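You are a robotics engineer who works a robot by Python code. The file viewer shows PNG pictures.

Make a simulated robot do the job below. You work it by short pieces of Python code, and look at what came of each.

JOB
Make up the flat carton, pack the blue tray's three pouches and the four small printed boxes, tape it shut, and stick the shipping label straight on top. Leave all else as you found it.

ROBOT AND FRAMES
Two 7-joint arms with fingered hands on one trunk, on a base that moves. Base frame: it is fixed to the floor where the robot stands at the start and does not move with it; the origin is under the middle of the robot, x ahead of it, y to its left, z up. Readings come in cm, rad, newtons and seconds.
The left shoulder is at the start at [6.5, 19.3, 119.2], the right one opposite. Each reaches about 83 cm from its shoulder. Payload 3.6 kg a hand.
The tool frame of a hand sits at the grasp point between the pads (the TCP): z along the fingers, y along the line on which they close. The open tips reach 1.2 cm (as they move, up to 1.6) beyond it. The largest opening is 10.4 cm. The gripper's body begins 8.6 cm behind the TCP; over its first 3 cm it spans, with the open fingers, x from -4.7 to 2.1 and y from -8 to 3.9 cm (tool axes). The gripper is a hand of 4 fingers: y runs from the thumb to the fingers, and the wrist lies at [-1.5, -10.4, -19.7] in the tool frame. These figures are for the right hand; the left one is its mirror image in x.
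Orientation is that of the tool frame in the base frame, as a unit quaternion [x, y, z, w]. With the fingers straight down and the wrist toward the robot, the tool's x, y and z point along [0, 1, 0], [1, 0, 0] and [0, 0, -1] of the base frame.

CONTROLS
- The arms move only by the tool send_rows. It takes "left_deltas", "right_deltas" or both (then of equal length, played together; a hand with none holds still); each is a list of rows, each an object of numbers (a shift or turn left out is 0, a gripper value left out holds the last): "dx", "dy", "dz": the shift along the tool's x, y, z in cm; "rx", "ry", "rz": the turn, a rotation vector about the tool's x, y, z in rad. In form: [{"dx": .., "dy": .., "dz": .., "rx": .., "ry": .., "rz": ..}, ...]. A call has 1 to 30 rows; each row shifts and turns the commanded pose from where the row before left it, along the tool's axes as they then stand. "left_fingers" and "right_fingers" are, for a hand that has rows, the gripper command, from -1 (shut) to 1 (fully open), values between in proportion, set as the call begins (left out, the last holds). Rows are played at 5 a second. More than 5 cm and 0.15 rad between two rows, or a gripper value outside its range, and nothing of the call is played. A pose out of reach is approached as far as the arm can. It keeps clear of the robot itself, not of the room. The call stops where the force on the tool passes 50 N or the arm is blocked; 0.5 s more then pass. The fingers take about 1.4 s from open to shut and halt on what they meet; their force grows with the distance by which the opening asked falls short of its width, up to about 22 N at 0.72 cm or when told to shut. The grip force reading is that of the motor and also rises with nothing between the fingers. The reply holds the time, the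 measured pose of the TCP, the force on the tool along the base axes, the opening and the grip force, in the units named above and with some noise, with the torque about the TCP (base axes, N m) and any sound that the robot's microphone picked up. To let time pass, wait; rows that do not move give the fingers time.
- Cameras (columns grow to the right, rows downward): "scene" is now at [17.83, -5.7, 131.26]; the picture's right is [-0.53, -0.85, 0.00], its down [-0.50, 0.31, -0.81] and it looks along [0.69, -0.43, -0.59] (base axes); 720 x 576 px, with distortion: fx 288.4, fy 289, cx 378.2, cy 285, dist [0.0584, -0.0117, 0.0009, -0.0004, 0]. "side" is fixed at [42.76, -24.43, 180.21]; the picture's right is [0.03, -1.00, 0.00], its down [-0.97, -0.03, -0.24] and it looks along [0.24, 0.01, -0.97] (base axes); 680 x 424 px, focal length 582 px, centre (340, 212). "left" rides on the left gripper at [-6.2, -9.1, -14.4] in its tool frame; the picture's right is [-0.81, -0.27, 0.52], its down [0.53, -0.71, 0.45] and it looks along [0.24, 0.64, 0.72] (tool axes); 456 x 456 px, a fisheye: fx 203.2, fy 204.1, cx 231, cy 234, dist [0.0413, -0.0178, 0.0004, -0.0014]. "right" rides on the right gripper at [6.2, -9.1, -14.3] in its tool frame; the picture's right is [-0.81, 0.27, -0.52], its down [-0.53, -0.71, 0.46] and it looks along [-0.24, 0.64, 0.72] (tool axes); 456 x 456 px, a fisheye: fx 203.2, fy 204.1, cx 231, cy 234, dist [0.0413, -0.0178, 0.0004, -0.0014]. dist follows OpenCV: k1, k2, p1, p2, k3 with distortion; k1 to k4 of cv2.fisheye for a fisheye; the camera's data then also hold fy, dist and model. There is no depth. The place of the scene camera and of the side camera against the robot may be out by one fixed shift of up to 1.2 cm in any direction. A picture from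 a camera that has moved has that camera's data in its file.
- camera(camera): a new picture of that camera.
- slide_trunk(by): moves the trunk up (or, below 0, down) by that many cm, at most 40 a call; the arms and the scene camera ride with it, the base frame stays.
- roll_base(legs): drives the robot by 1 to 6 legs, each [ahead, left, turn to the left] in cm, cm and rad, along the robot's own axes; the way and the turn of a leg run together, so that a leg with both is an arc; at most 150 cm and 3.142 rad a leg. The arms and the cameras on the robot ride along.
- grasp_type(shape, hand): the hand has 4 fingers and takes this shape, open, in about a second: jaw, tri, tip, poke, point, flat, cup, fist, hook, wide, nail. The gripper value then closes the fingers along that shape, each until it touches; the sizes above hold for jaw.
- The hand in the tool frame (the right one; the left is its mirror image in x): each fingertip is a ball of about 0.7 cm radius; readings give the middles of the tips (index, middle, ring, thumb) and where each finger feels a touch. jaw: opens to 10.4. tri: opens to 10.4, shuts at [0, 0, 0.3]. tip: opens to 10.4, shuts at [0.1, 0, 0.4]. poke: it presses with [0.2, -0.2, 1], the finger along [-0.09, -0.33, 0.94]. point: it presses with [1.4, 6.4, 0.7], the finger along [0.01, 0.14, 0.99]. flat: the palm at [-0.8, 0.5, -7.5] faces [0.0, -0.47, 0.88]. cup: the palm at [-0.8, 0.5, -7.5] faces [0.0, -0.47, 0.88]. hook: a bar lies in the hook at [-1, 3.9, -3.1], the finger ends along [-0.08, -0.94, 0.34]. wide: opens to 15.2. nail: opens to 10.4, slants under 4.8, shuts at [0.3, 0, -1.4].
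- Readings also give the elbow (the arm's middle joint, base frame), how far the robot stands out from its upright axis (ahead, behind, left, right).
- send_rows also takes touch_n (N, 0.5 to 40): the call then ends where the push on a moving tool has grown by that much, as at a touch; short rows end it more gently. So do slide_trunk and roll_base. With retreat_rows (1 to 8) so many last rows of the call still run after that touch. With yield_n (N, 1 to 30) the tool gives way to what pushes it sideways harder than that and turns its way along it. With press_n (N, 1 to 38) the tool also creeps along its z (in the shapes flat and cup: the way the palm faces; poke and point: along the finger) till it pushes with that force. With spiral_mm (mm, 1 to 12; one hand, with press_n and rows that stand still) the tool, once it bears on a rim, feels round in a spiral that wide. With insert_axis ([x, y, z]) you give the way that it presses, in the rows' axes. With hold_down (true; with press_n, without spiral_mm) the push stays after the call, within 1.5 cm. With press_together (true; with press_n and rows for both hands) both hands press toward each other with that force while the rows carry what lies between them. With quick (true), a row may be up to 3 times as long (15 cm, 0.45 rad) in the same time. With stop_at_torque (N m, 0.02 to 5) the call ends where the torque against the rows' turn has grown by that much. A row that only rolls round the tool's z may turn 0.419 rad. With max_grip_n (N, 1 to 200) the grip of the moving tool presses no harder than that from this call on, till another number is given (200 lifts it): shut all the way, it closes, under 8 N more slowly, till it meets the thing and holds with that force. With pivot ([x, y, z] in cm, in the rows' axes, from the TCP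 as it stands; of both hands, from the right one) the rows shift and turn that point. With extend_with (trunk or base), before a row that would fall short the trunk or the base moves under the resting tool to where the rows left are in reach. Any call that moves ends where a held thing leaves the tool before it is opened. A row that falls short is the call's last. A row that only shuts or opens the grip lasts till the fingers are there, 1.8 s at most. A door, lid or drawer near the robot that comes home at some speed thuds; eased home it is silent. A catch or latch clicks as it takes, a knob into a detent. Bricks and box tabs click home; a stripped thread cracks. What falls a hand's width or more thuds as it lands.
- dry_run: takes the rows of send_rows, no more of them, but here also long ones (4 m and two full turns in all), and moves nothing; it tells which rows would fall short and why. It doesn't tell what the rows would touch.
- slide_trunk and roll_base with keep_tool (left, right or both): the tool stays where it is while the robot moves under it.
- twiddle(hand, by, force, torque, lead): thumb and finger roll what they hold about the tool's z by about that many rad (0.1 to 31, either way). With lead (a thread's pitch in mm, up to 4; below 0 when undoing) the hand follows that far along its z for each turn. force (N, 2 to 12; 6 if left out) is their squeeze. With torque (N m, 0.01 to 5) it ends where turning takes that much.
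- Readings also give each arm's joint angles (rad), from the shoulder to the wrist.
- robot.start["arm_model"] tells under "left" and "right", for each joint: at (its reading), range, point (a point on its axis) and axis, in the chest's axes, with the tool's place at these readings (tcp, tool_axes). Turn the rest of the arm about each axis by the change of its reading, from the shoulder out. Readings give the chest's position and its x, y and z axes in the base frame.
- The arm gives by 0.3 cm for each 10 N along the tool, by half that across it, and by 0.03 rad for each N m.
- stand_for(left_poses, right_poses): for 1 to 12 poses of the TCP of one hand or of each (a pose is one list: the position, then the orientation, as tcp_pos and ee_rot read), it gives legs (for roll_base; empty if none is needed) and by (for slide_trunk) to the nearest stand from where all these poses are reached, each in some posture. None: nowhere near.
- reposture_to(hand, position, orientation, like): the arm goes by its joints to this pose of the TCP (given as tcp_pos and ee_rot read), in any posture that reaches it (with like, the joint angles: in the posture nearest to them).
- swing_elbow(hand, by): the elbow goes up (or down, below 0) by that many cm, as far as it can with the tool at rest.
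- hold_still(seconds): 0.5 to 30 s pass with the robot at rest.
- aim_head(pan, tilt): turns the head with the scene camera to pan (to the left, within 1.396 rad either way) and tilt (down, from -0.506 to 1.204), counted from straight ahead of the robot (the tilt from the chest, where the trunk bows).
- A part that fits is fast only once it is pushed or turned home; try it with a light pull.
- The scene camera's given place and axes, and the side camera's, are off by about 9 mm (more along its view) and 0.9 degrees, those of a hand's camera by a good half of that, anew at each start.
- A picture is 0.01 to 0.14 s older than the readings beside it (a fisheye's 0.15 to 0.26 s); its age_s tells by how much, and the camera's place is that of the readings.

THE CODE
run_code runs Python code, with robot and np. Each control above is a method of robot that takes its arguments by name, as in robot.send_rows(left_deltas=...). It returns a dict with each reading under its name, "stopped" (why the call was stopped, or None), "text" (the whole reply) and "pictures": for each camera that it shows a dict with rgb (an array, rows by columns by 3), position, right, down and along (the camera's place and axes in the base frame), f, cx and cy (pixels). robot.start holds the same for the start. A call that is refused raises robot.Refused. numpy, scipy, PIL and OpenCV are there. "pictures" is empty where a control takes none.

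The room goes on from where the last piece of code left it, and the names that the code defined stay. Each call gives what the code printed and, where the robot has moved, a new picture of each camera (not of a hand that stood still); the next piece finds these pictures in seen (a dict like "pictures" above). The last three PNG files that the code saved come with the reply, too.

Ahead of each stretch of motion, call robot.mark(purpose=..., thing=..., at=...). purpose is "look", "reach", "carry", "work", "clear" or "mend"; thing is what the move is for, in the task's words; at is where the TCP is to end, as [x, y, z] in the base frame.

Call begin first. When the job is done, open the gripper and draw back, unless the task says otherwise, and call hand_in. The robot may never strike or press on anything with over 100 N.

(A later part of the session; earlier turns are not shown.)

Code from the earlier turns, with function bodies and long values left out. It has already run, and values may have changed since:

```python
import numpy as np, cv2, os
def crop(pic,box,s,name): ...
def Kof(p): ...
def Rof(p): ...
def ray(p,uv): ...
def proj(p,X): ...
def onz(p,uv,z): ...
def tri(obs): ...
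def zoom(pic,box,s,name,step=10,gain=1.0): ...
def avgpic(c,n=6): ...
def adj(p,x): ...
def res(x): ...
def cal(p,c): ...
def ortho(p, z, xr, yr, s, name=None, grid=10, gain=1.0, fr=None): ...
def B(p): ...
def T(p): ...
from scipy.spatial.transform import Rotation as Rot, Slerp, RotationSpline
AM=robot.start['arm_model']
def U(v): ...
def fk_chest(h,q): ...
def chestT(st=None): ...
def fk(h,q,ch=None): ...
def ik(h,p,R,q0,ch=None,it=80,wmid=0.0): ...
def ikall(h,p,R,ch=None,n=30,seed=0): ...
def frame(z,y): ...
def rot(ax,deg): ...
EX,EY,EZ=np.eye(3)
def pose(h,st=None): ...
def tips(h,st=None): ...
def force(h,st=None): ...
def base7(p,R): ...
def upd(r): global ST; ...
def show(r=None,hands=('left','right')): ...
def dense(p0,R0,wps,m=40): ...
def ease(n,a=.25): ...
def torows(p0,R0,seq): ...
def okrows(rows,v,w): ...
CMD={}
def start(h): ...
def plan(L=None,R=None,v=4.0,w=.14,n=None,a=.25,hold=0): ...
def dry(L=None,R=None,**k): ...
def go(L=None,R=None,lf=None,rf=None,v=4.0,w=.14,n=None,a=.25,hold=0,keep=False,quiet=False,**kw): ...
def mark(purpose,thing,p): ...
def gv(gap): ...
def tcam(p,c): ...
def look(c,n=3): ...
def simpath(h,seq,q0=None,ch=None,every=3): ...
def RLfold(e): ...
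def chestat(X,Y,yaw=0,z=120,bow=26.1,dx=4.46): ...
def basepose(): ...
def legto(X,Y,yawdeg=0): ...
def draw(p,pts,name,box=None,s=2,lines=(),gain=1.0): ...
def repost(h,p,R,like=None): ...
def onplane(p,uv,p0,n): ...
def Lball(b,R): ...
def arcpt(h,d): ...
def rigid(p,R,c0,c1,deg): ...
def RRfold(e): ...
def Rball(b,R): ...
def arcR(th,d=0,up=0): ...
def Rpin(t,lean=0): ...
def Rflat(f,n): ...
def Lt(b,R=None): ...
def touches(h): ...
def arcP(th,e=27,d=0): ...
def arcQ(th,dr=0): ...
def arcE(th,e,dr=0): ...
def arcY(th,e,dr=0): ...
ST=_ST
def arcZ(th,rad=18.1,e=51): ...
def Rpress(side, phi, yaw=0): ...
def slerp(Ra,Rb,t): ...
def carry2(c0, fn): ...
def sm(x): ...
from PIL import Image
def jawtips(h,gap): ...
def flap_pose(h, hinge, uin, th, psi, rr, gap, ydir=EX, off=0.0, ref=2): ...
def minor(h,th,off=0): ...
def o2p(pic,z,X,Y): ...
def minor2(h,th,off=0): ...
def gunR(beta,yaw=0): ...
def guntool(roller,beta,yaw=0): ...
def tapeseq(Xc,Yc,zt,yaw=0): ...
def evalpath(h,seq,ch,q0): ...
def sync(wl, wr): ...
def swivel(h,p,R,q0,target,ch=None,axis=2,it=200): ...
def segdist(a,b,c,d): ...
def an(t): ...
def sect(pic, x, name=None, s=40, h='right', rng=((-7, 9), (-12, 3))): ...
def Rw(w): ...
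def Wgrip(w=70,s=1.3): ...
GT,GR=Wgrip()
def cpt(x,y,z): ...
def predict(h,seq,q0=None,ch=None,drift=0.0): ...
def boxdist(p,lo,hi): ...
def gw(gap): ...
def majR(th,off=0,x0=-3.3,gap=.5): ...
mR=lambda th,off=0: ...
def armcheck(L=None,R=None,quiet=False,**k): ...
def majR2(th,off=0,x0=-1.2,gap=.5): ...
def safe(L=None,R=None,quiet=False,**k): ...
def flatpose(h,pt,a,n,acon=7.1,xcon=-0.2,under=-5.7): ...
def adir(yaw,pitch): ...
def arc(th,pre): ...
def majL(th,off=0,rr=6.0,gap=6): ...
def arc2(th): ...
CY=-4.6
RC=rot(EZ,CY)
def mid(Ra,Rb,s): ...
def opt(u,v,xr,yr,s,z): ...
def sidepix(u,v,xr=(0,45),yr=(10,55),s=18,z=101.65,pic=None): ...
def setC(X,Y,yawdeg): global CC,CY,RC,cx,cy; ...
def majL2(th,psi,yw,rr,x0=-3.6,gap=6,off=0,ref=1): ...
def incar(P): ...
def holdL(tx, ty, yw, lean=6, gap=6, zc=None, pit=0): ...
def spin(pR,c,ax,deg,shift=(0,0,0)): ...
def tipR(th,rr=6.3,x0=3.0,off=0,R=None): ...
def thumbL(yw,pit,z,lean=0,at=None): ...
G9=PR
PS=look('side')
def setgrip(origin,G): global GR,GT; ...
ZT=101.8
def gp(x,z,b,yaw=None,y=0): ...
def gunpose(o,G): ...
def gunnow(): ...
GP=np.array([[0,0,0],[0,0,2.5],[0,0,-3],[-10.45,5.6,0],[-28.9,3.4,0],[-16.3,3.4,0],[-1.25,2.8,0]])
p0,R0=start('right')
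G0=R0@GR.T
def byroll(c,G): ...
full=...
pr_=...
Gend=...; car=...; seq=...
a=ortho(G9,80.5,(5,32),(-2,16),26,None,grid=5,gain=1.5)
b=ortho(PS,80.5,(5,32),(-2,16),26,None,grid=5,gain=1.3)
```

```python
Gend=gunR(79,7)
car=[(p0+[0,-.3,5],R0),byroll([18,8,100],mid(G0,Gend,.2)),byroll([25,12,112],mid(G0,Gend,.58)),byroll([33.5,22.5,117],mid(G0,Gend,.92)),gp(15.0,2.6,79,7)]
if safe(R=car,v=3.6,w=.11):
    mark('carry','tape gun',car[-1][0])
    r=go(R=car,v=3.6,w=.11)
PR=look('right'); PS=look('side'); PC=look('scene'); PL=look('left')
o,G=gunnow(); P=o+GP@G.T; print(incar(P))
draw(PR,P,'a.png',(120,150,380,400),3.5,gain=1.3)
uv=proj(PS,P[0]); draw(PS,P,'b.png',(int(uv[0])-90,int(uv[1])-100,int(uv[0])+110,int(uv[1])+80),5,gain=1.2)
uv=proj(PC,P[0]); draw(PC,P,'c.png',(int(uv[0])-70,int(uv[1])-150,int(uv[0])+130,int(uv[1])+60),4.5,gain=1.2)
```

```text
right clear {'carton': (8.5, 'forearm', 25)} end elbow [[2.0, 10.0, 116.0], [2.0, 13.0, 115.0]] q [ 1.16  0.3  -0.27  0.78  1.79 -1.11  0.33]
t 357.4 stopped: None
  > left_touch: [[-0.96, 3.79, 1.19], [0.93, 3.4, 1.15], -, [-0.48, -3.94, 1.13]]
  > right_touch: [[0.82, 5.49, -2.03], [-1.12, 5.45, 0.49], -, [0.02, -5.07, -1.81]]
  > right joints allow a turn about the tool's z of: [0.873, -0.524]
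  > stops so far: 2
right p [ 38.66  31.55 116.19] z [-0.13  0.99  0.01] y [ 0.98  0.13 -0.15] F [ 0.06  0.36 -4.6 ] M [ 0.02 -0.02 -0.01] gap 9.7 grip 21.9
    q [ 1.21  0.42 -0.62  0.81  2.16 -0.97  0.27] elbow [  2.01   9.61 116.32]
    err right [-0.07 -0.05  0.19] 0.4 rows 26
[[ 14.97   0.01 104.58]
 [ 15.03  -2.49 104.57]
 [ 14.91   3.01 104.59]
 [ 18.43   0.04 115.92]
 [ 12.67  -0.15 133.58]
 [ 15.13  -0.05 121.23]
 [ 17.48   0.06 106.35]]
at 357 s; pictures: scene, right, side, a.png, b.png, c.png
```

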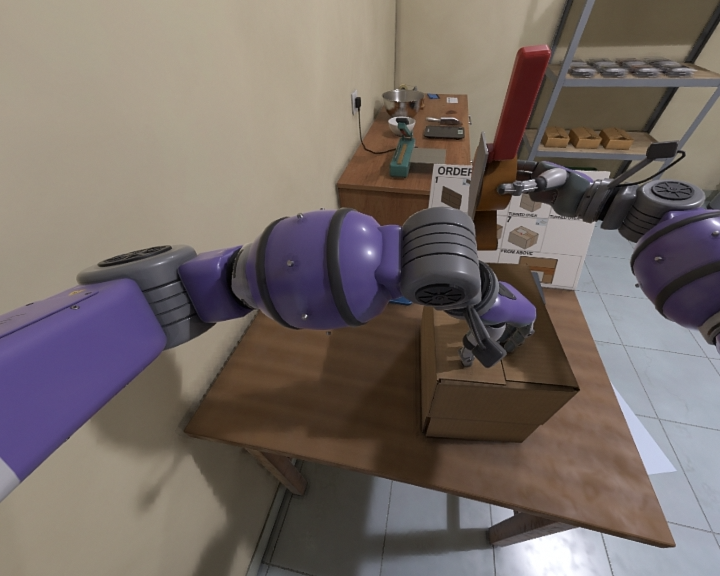

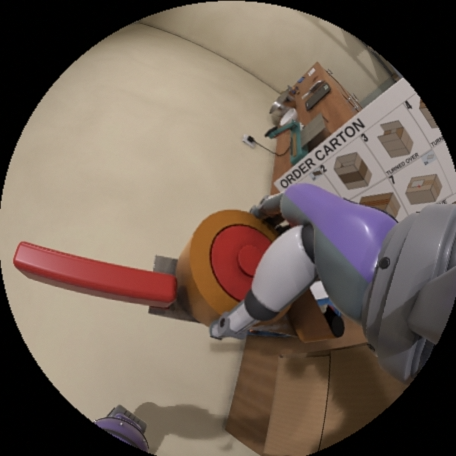

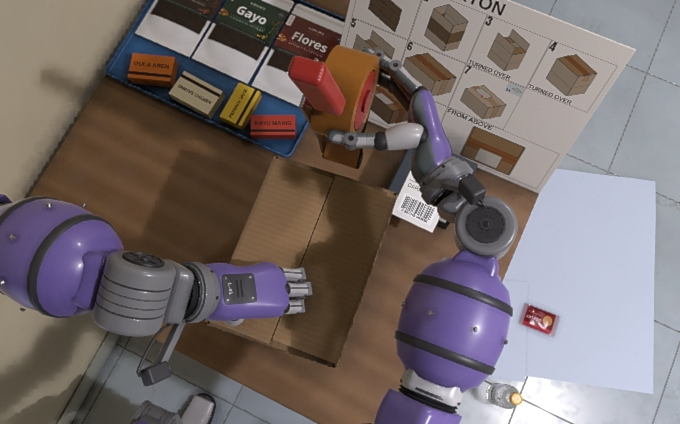

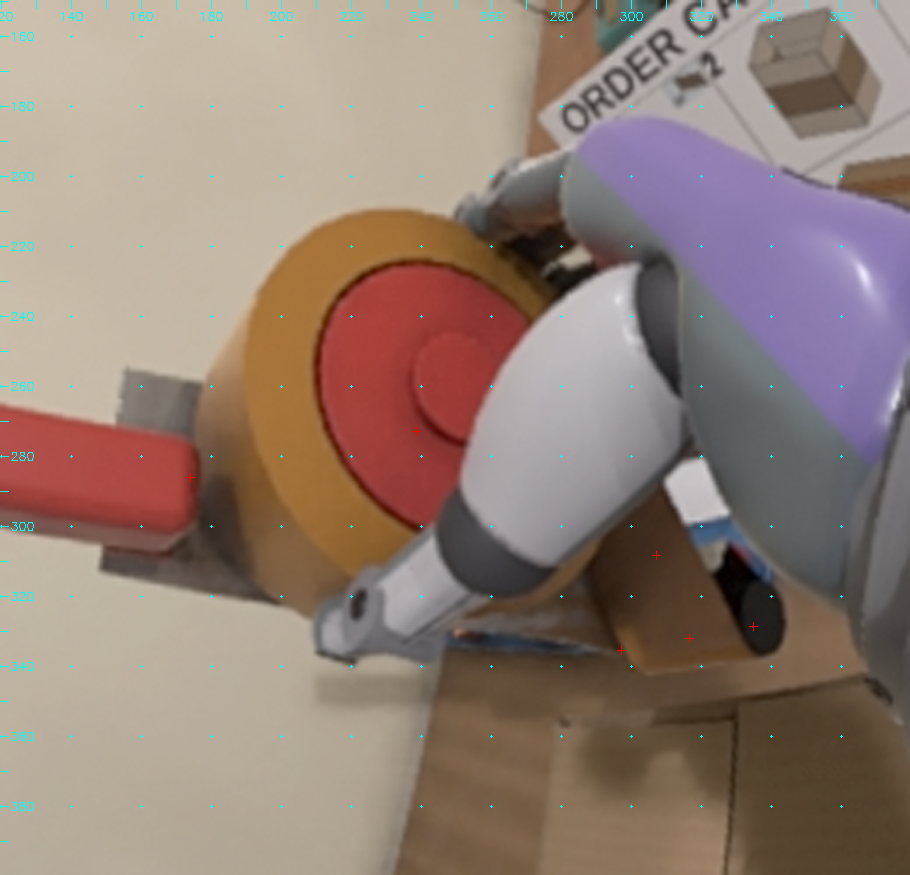

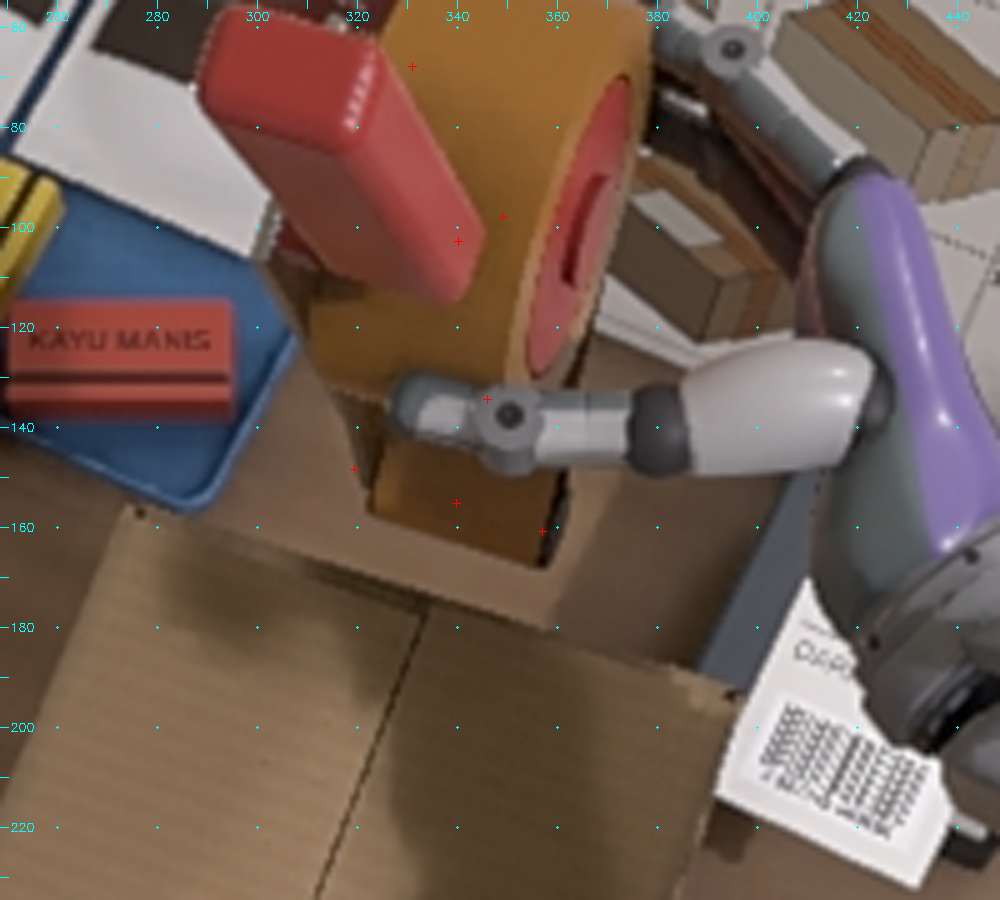

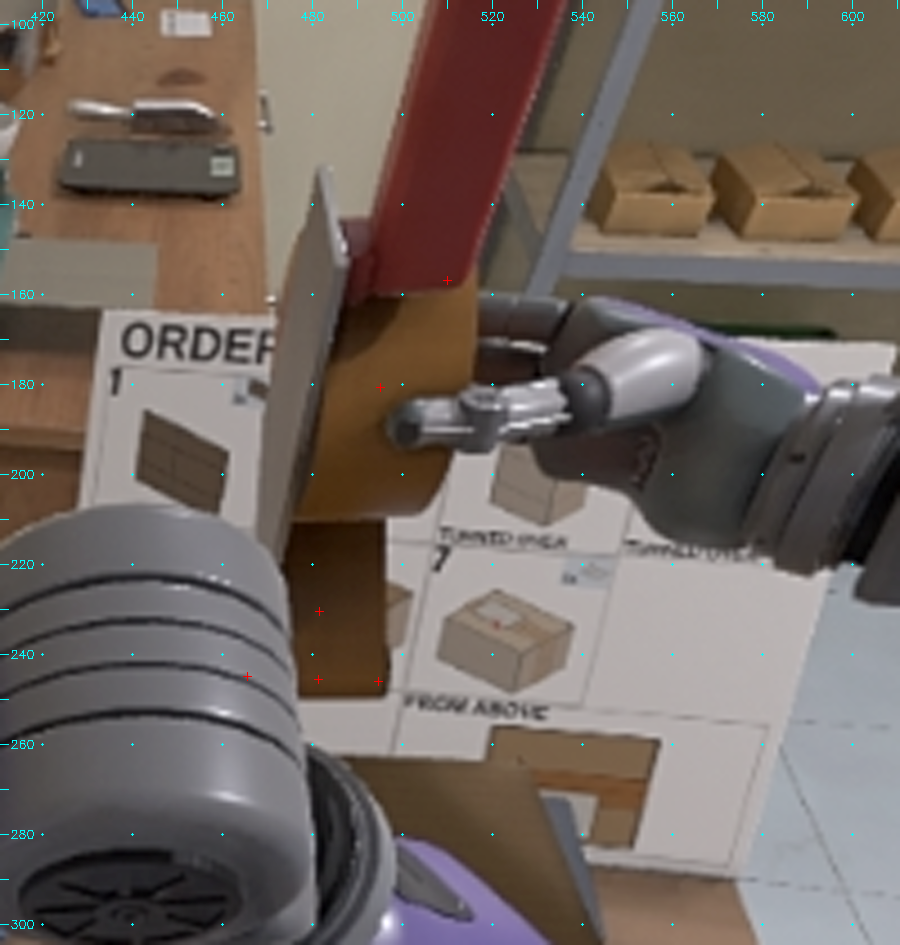

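```python
G10=PR
def pair(A,B,box,s,name,gain=1.4,vert=False):
    zoom(A,box,s,'t1.png',step=10,gain=gain); zoom(B,box,s,'t2.png',step=10,gain=gain)
    Image.fromarray((np.vstack if vert else np.hstack)([np.array(Image.open('t1.png')),np.array(Image.open('t2.png'))])).save(name)
pair(G9,G10,(0,225,200,325),5.5,'a.png',vert=True)
pair(G9,G10,(270,290,360,360),6.5,'b.png')
zoom(PC,(460,30,570,260),4.5,'c.png',gain=1.3)
```

```text
at 357 s; pictures: t2.png, b.png, c.png
```

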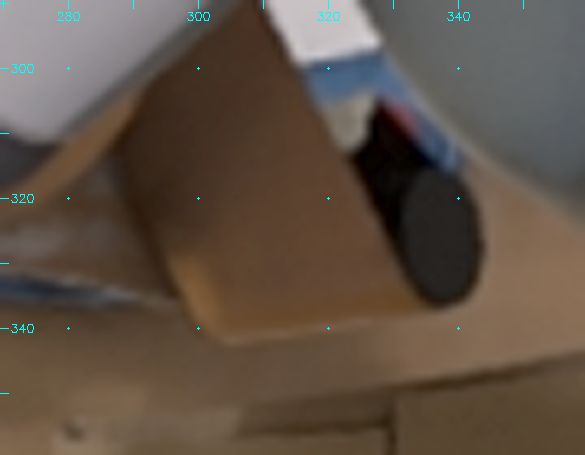

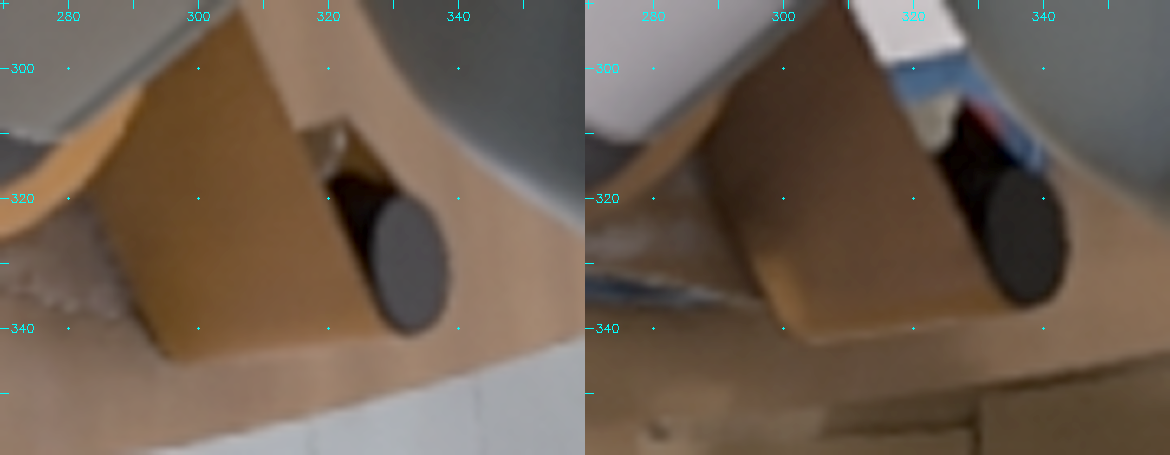

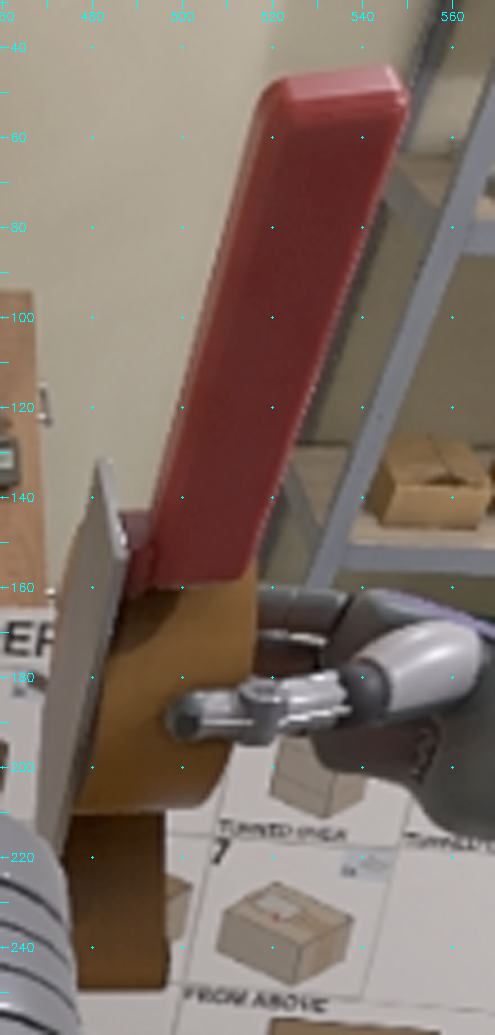

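View /tmp/a.png

```text
The path /tmp/a.png does not exist. Please provide a valid path.
```

```python
import os; print(os.getcwd())
def pair(A,B,box,s,name,gain=1.4,vert=False):
    ims=[]
    for X_ in (A,B):
        zoom(X_,box,s,name,step=10,gain=gain); ims.append(np.array(Image.open(name)))
    Image.fromarray((np.vstack if vert else np.hstack)(ims)).save(name)
pair(G9,G10,(0,225,200,325),5.5,'a.png',vert=True)
```

```text
/workdir/runs/start0
at 357 s; pictures: a.png
```

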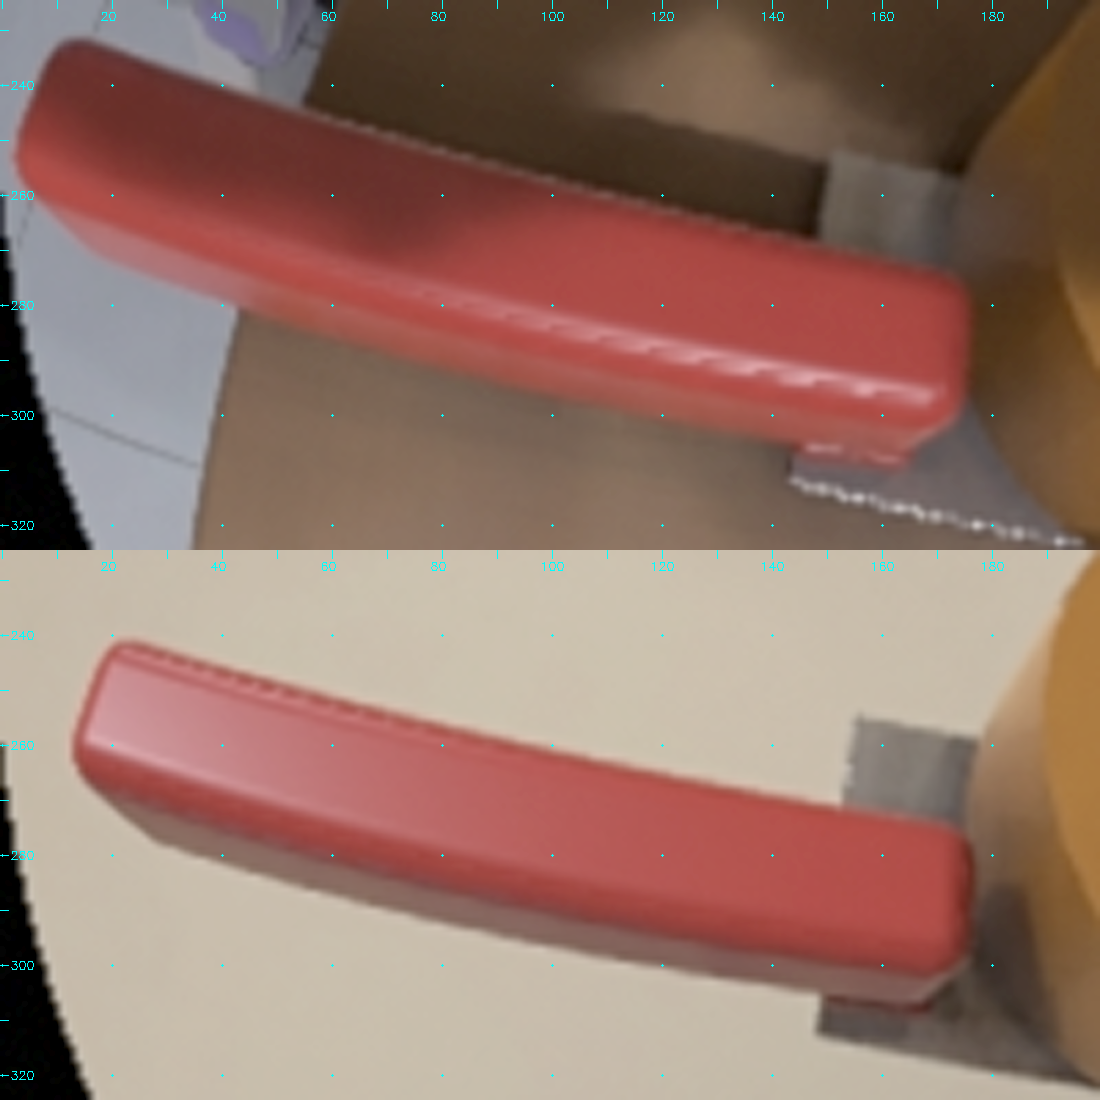

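```python
from scipy.optimize import least_squares
O9=np.array([27.15,2.9,83.15]); Gl=rot(EZ,-.5)
F9=[((150.5,252),80.5),((143,312.5),80.3),((11,232),85.),((2.5,255),85.),((18,271),81.6),((175,276),85.),((332.5,330),85.65),((296,345),80.9),((211.3,255),85.65),((240,224.7),85.65)]
MP=np.array([Gl.T@(onz(G9,uv,z)-O9) for uv,z in F9]); print(MP)
def fitgun(obs,x0=None,quiet=False):
    o,G=gunnow()
    def res(x):
        G_=Rot.from_rotvec(x[3:]).as_matrix()@G; c=o+G@[-10.45,5.6,0]+x[:3]; o_=c-G_@[-10.45,5.6,0]
        return np.r_[np.concatenate([(proj(p,o_+G_@np.array(m,float))-uv)*w for p,m,uv,w in obs]),x[:3]*.5]
    s=least_squares(res,np.zeros(6)); x=s.x
    G_=Rot.from_rotvec(x[3:]).as_matrix()@G; o_=o+G@[-10.45,5.6,0]+x[:3]-G_@[-10.45,5.6,0]
    if not quiet: print('shift(f,u,s)',G.T@x[:3],'turn deg (f,u,s)',np.degrees(G.T@x[3:]),'res',s.fun.round(1))
    return o_,G_
U10=[(155.5,254.7),(148,312.3),(21,241.5),(13,262),(28,277.5),(176,276.5),(337.3,325.8),(304,342.5),(210.3,255),(240,224)]
obs=[(G10,m,uv,1) for m,uv in zip(MP,U10)]
o1,G1=fitgun(obs); P=o1+GP@G1.T; print(incar(P),RC.T@G1)
print(proj(PS,P[4]),proj(PC,P[4]),proj(PS,P[1]),proj(PC,P[1]))
```

```text
[[-18.01   7.08  -2.65]
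 [-17.82   1.52  -2.85]
 [-28.78   3.52   1.85]
 [-28.73   1.84   1.85]
 [-28.88   1.84  -1.55]
 [-16.53   3.72   1.85]
 [  0.23  -0.05   2.5 ]
 [ -0.62  -1.15  -2.25]
 [-14.11   5.68   2.5 ]
 [-11.4    9.33   2.5 ]]
shift(f,u,s) [ 0.18  0.14 -0.46] turn deg (f,u,s) [-0.48 -4.23  0.26] res [-0.9  0.   0.6  0.6 -0.5 -0.5  0.1  0.4  0.8 -0.3 -0.2 -0.2  1.1  0.3 -1.1 -0.3  0.5 -0.1 -0.4  0.2  0.1  0.2 -0.1]
[[ 15.2   -0.34 104.44]
 [ 15.24  -2.84 104.62]
 [ 15.16   2.65 104.23]
 [ 18.59   0.51 115.77]
 [ 12.73   1.66 133.36]
 [ 15.26   0.83 121.05]
 [ 17.7   -0.18 106.22]] [[ 0.2   0.98  0.01]
 [-0.07  0.03 -1.  ]
 [-0.98  0.2   0.07]]
[312.32  61.9 ] [534.79  55.17] [359.81 160.06] [496.24 245.11]
at 357 s; pictures: none, as the robot has not moved
```

```python
setgrip(o1,G1); print(GT)
A1=[gp(15.1,-1,79,7.5),gp(14.8,-5,80.5,7.5)]; A2=[gp(13.4,-5,84,7.5)]
print(safe(R=A1+A2,v=2,w=.08))
```

```text
[-10.85   5.53   0.6 ]
right clear {'carton': (4.2, 'forearm', 7)} end elbow [[6.0, 17.0, 121.0], [3.0, 14.0, 115.0]] q [ 1.18  0.24 -0.26  0.43  1.9  -1.19  0.1 ]
8 rows: right hand would fall short: row 6 (row 6: the arm is stretched; short by 1.1 cm and 0.017 rad; another posture of the arm reaches the last pose; with extend_with the robot looks for a place from which the rows are in reach)
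right fingertips at the last pose, as now bent (base frame): [[79.1, -26.4, 107.2], [78.4, -25.7, 105.7], [77.7, -25.7, 104.1], [67.9, -23.1, 109.6]]
False
at 357 s; pictures: scene, side
```

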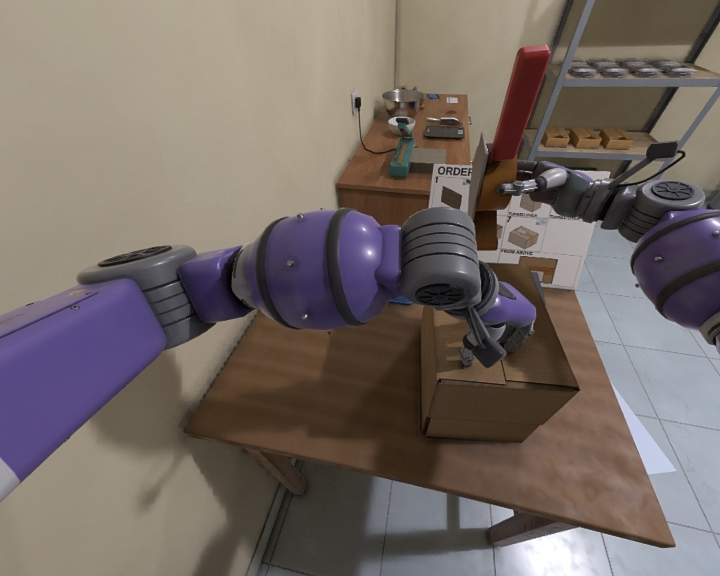

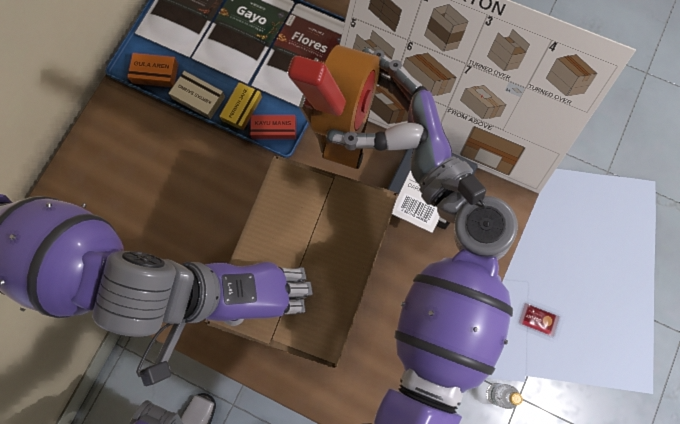

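```python
print(basepose())
bx,by,_=basepose()[:3] if len(basepose())==3 else (-26,40.15,0)
for z,bow,dx in [(130,11.8,.1),(126,17.5,1.85)]:
    ch=chestat(-26,40.15,0,z,bow,dx)
    x=predict('left',[pose('left')]*6,ch=ch,drift=.1)[-1]; print('left',x[0],x[1],x[2])
    rows,seq=plan(R=A1+A2,v=2,w=.08); x=predict('right',seq['right'],ch=ch,drift=.1); print('right',min(y[0][3] for y in x),x[-1][1],x[-1][2],max(y[4] for y in x))
```

```text
(array([-25.94,  40.13]), np.float64(-0.0011583455054062775))
left [ 1.32  0.37 -1.31  1.99  0.86 -1.26  0.58] [-23.94  59.41 129.59] [  3.36  68.21 116.98]
right 0.06491 [-23.94  20.89 129.59] [ -8.54  33.47 153.82] 159.82167809662678
left [ 1.47  0.36 -1.25  2.07  0.92 -1.37  0.63] [-22.24  59.41 125.4 ] [  5.84  67.8  114.3 ]
right 0.8255006659758363 [-22.24  20.89 125.4 ] [  1.41   9.38 108.35] 0.003296893909699476
at 357 s; pictures: none, as the robot has not moved
```

```python
mark('carry','tape gun',A2[-1][0])
r=robot.slide_trunk(by=-4,keep_tool='both'); upd(r); show(r); CMD.pop('right',None)
print(incar(tips('left')),ST['chest position'])
if not r['stopped'] and force('left')[2]>10 and safe(R=A1+A2,v=2,w=.08):
    r=go(R=A1,v=2,w=.08)
    print(incar(gunnow()[0]))
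```

```text
t 358.7 stopped: None
  > left_touch: [[-1.01, 3.74, 1.16], [0.91, 3.35, 1.16], -, [-0.41, -4.08, 1.13]]
  > right_touch: [[0.78, 5.46, -1.99], [-1.07, 5.32, 0.39], -, [0.0, -5.09, -1.82]]
  > stops so far: 2
left p [ 12.3   30.74 102.96] z [-0. -0. -1.] y [ 0.58 -0.82 -0.  ] F [ 0.04 -0.31 23.5 ] M [0.03 0.18 0.02] gap 5.57 grip 0.6
    q [ 1.45  0.35 -1.22  2.09  0.9  -1.41  0.63] elbow [  6.04  67.51 113.2 ]
right p [ 38.62  31.55 116.39] z [-0.13  0.99  0.01] y [ 0.98  0.13 -0.15] F [ 0.14  0.17 -4.4 ] M [-0.03 -0.    0.  ] gap 9.7 grip 21.7
    q [ 1.3   0.55 -0.65  1.1   2.12 -0.88  0.48] elbow [  2.74   6.3  112.  ]
[[ -6.69  -1.56 102.6 ]
 [ -5.16  -0.79 102.57]
 [ -3.54  -0.17 102.95]
 [ -9.73   4.72 102.69]] [20.95, 9.56, 126.28]
right clear {'carton': (3.3, 'forearm', 5)} end elbow [[1.0, 8.0, 109.0], [1.0, 11.0, 107.0]] q [ 1.14  0.37 -0.33  0.94  1.91 -1.07  0.41]
t 360.1 stopped: None
  > left_touch: [[-1.01, 3.65, 1.29], [0.85, 3.41, 1.21], -, [-0.43, -4.0, 1.12]]
  > right_touch: [[0.83, 5.47, -1.94], [-1.13, 5.39, 0.38], -, [-0.03, -5.18, -1.67]]
  > right joints allow a turn about the tool's z of: [1.047, -0.524]
  > stops so far: 2
right p [ 38.88  30.98 108.2 ] z [-0.14  0.99  0.08] y [ 0.97  0.15 -0.18] F [-0.65  0.69 -4.  ] M [-0.02 -0.01 -0.06] gap 9.7 grip 22.3
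    q [ 1.22  0.43 -0.55  0.84  2.19 -1.    0.24] elbow [  2.58   9.41 109.01]
    err right [ 0.15 -0.16 -0.21] 0.2 rows 5
[14.95 -0.21 96.58]
at 360 s; pictures: scene, right, side
```

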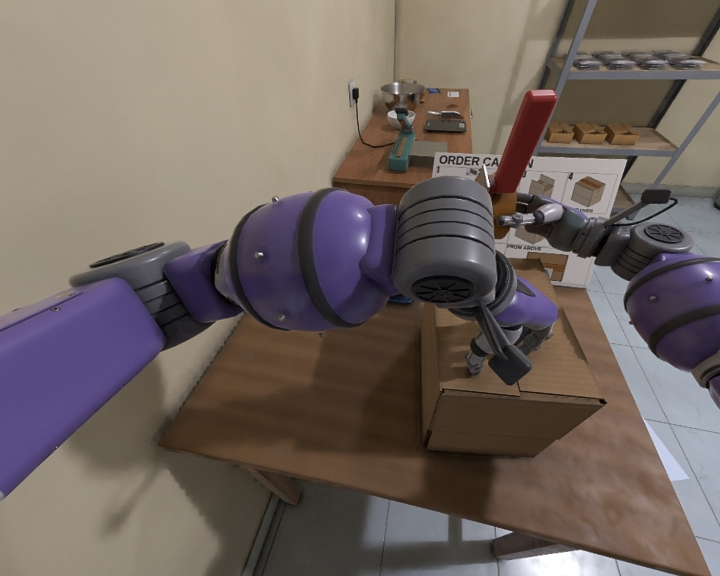

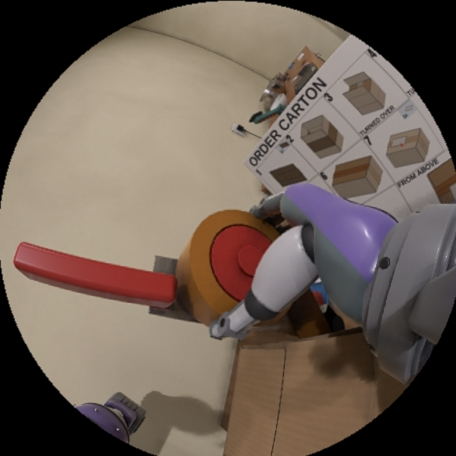

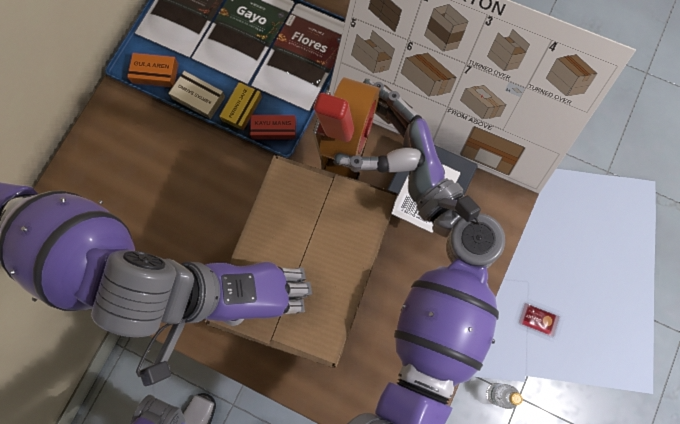

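```python
A2=[gp(13.2,-5,87,7.5,y=.1)]
mark('work','tape on the bottom seam',A2[-1][0])
r=go(R=A2,v=.3,w=.02,touch_n=5)
o,G=gunnow(); print(incar(o),RC.T@G[:,0])
PR=look('right'); PS=look('side'); P=o+GP@G.T
uv=proj(PS,P[0]); draw(PS,P,'b.png',(int(uv[0])-90,int(uv[1])-100,int(uv[0])+110,int(uv[1])+80),5,gain=1.2)
draw(PR,[o+G@m for m in MP],'a.png',(0,190,400,400),2.7,gain=1.4)
```

```text
t 361.9 stopped: stopped in row 7 (right hand): the force on the tool changed by as much as was asked; the commanded pose now lies on the row's line, as far along as the tool got
  > left_touch: [-, [1.38, 3.37, 1.2], [3.12, 3.92, 0.9], [-0.37, -4.2, 1.12]]
  > right_touch: [[0.68, 5.46, -1.94], [-1.11, 5.43, 0.49], [-2.57, 4.94, 0.07], [0.03, -5.12, -1.65]]
  > right joints allow a turn about the tool's z of: [0.873, -0.524]
  > heard: rip
  > stops so far: 2
  > stopped in row 7 (right hand): the force on the tool changed by as much as was asked; the commanded pose now lies on the row's line, as far along as the tool got
right p [ 38.71  31.26 108.18] z [-0.14  0.99  0.08] y [ 0.96  0.15 -0.24] F [ 3.35 -0.1  -4.4 ] M [-0.01 -0.46  0.02] gap 9.96 grip 21.7
    q [ 1.21  0.45 -0.58  0.9   2.16 -0.97  0.34] elbow [  1.98   8.77 109.03]
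    err right [0.29 0.01 0.26] 3.4 rows 7
[14.16  0.07 96.78] [ 0.11  0.   -0.99]
at 362 s; pictures: scene, right, left, side, b.png, a.png
```

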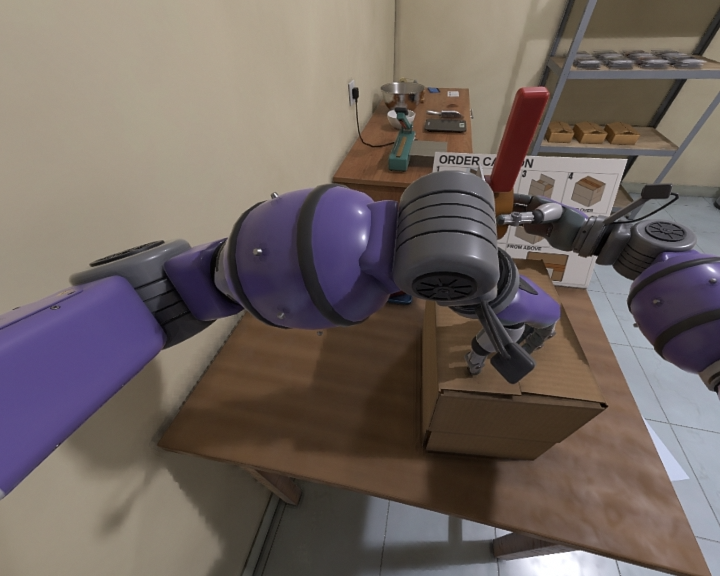

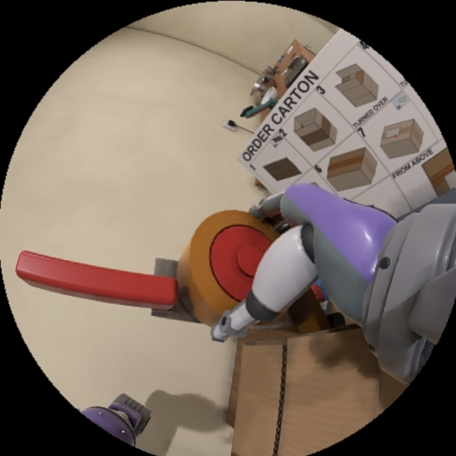

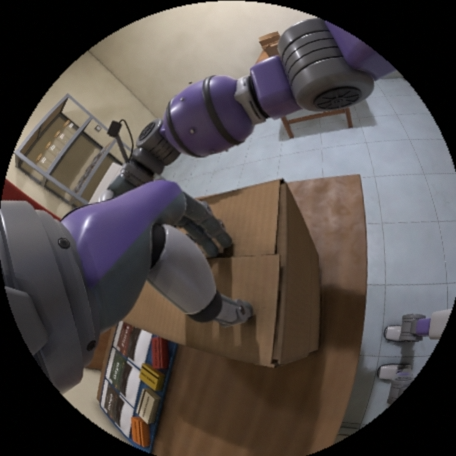

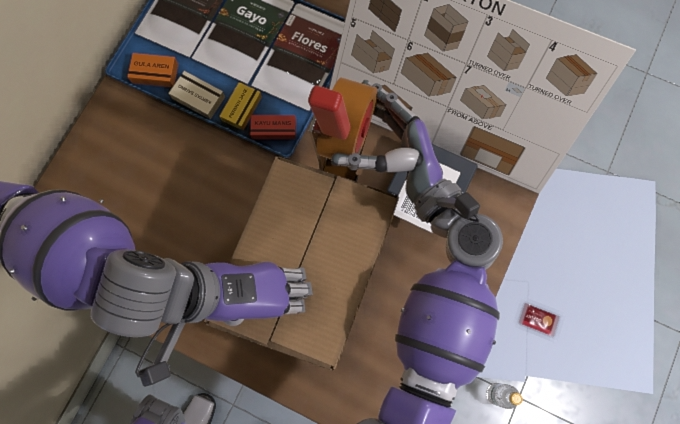

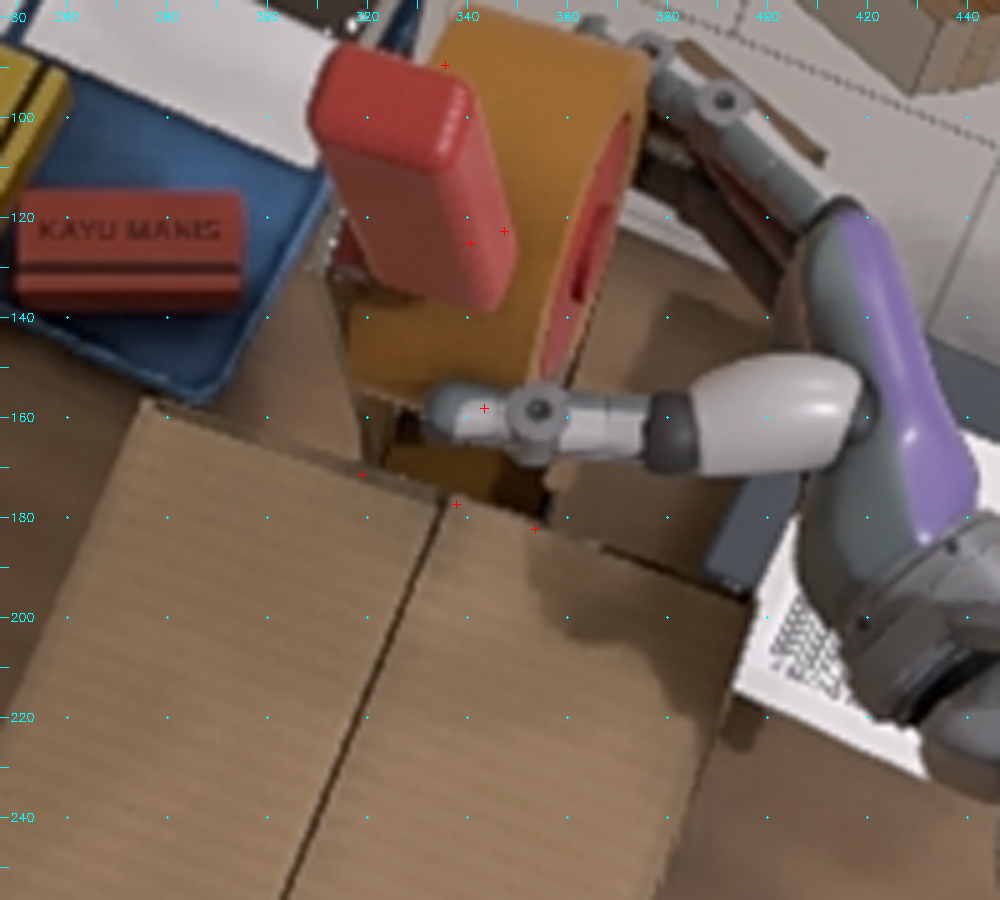

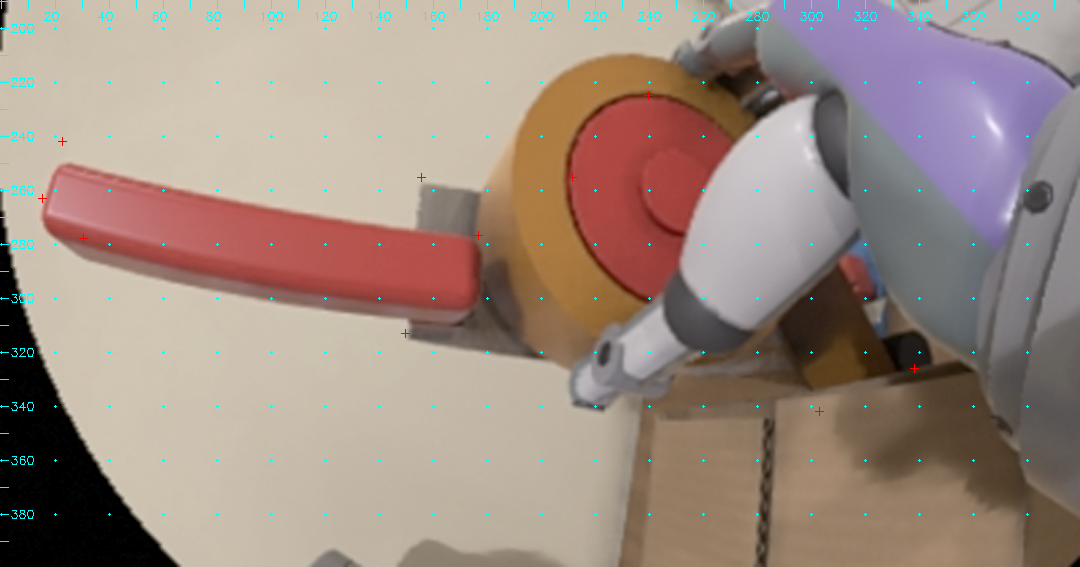

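```python
PL=look('left'); PC=look('scene'); print(force('left'),incar(tips('left')))
ortho(PS,101.8,(0,45),(10,55),18,'a.png',grid=5,gain=1.3)
zoom(PL,(170,160,340,380),4.5,'b.png',gain=1.4)
zoom(PC,(400,290,620,470),4.5,'c.png',gain=1.4)
```

```text
[-1.15 -1.08  5.4 ] [[ -6.49  -1.73 103.07]
 [ -5.13  -0.81 103.09]
 [ -3.64  -0.25 103.42]
 [ -9.65   4.84 103.16]]
at 362 s; pictures: a.png, b.png, c.png
```

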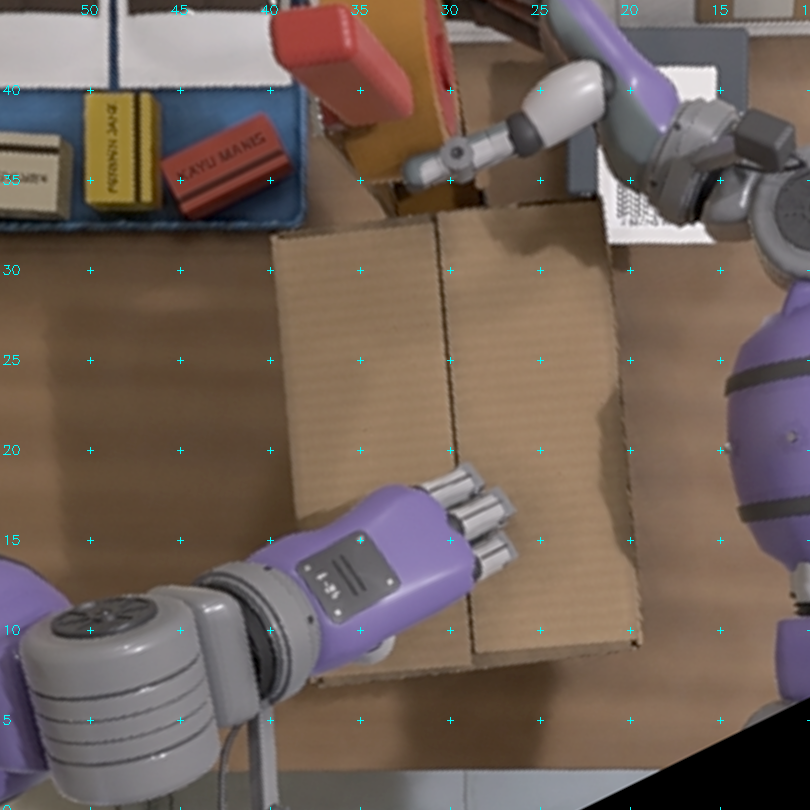

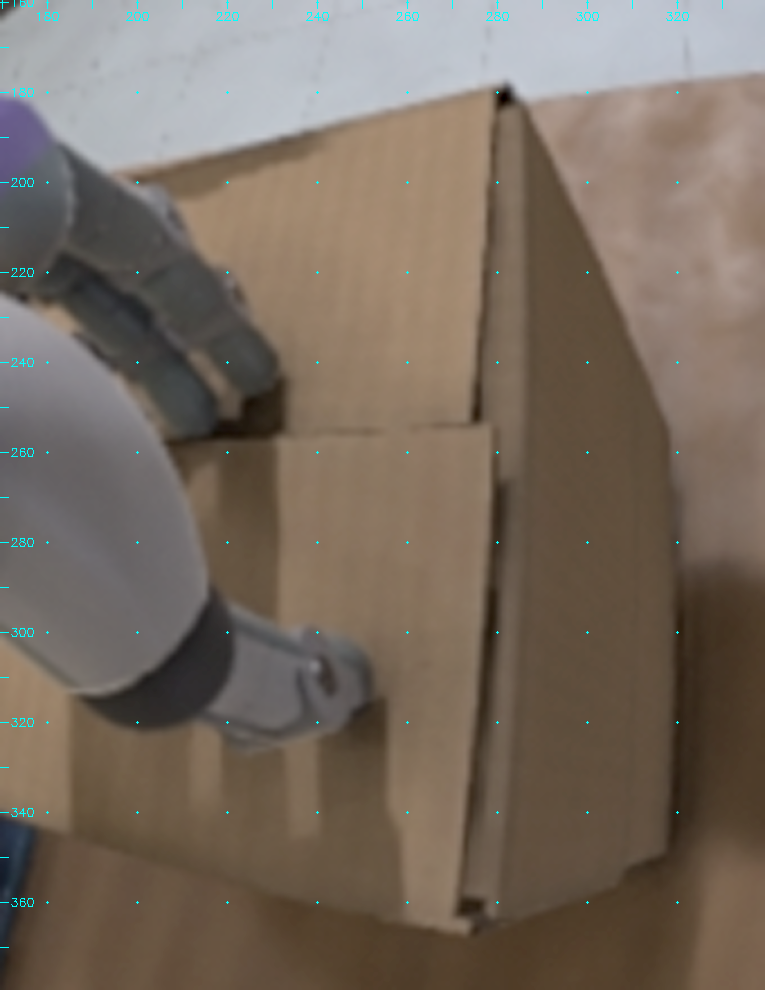

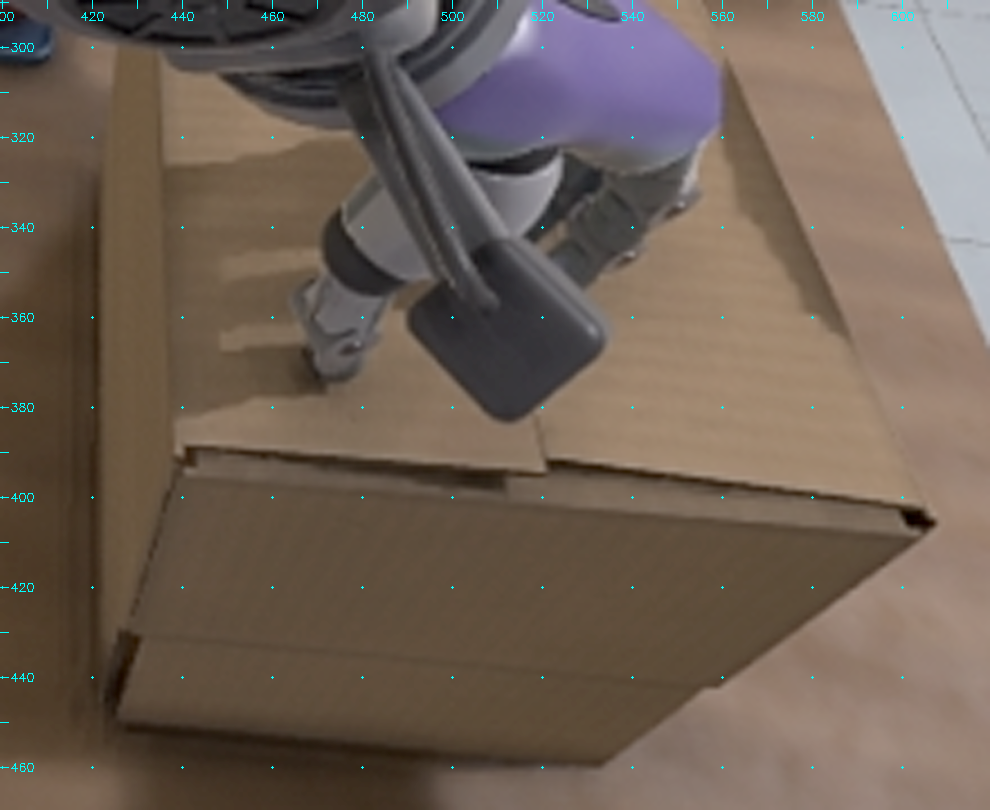

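```python
setC(20.2,29.75,4.5)
mark('work','long bottom flaps',pose('left')[0]-[0,0,.5])
r=robot.send_rows(left_deltas=[{'dz':.3},{},{},{}],press_n=17,hold_down=True); upd(r); show(r); CMD.pop('left',None); CMD.pop('right',None)
print(incar(tips('left')))
PR=look('right'); PS=look('side'); pair(G10,PR,(0,225,360,345),3.1,'a.png',vert=True)
ortho(PS,101.8,(0,45),(10,55),18,'b.png',grid=5,gain=1.3)
```

```text
t 362.9 stopped: None
  > left_mean force: [-0.85, 0.25, 14.56]
  > left_still pressing with: 17
  > left_touch: [[-1.04, 3.8, 1.16], [0.89, 3.59, 1.18], -, [-0.39, -4.24, 1.11]]
  > right_mean force: [4.32, -1.33, -4.07]
  > right_touch: [[0.68, 5.49, -1.97], [-1.12, 5.52, 0.5], [-2.54, 5.02, 0.14], [-0.03, -5.14, -1.58]]
  > left joints allow a turn about the tool's z of: [3.491, -2.269]
  > stops so far: 2
left p [ 12.38  30.67 103.01] z [-0.   -0.01 -1.  ] y [ 0.58 -0.82  0.  ] F [-0.83  0.61 17.  ] M [0.16 0.23 0.04] gap 5.9 grip 0.4
    q [ 1.45  0.35 -1.22  2.09  0.9  -1.4   0.63] elbow [  6.37  67.52 113.16]
right p [ 38.71  31.28 108.18] z [-0.14  0.99  0.08] y [ 0.96  0.15 -0.24] F [ 3.89 -0.08 -3.5 ] M [-0.04 -0.5   0.08] gap 9.96 grip 22.1
    q [ 1.2   0.45 -0.57  0.9   2.16 -0.97  0.33] elbow [  2.02   8.8  109.  ]
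[[ -6.34  -1.83 102.67]
 [ -4.94  -0.99 102.61]
 [ -3.34  -0.17 102.99]
 [ -9.76   4.83 102.68]]
at 363 s; pictures: scene, left, side, a.png, b.png
```

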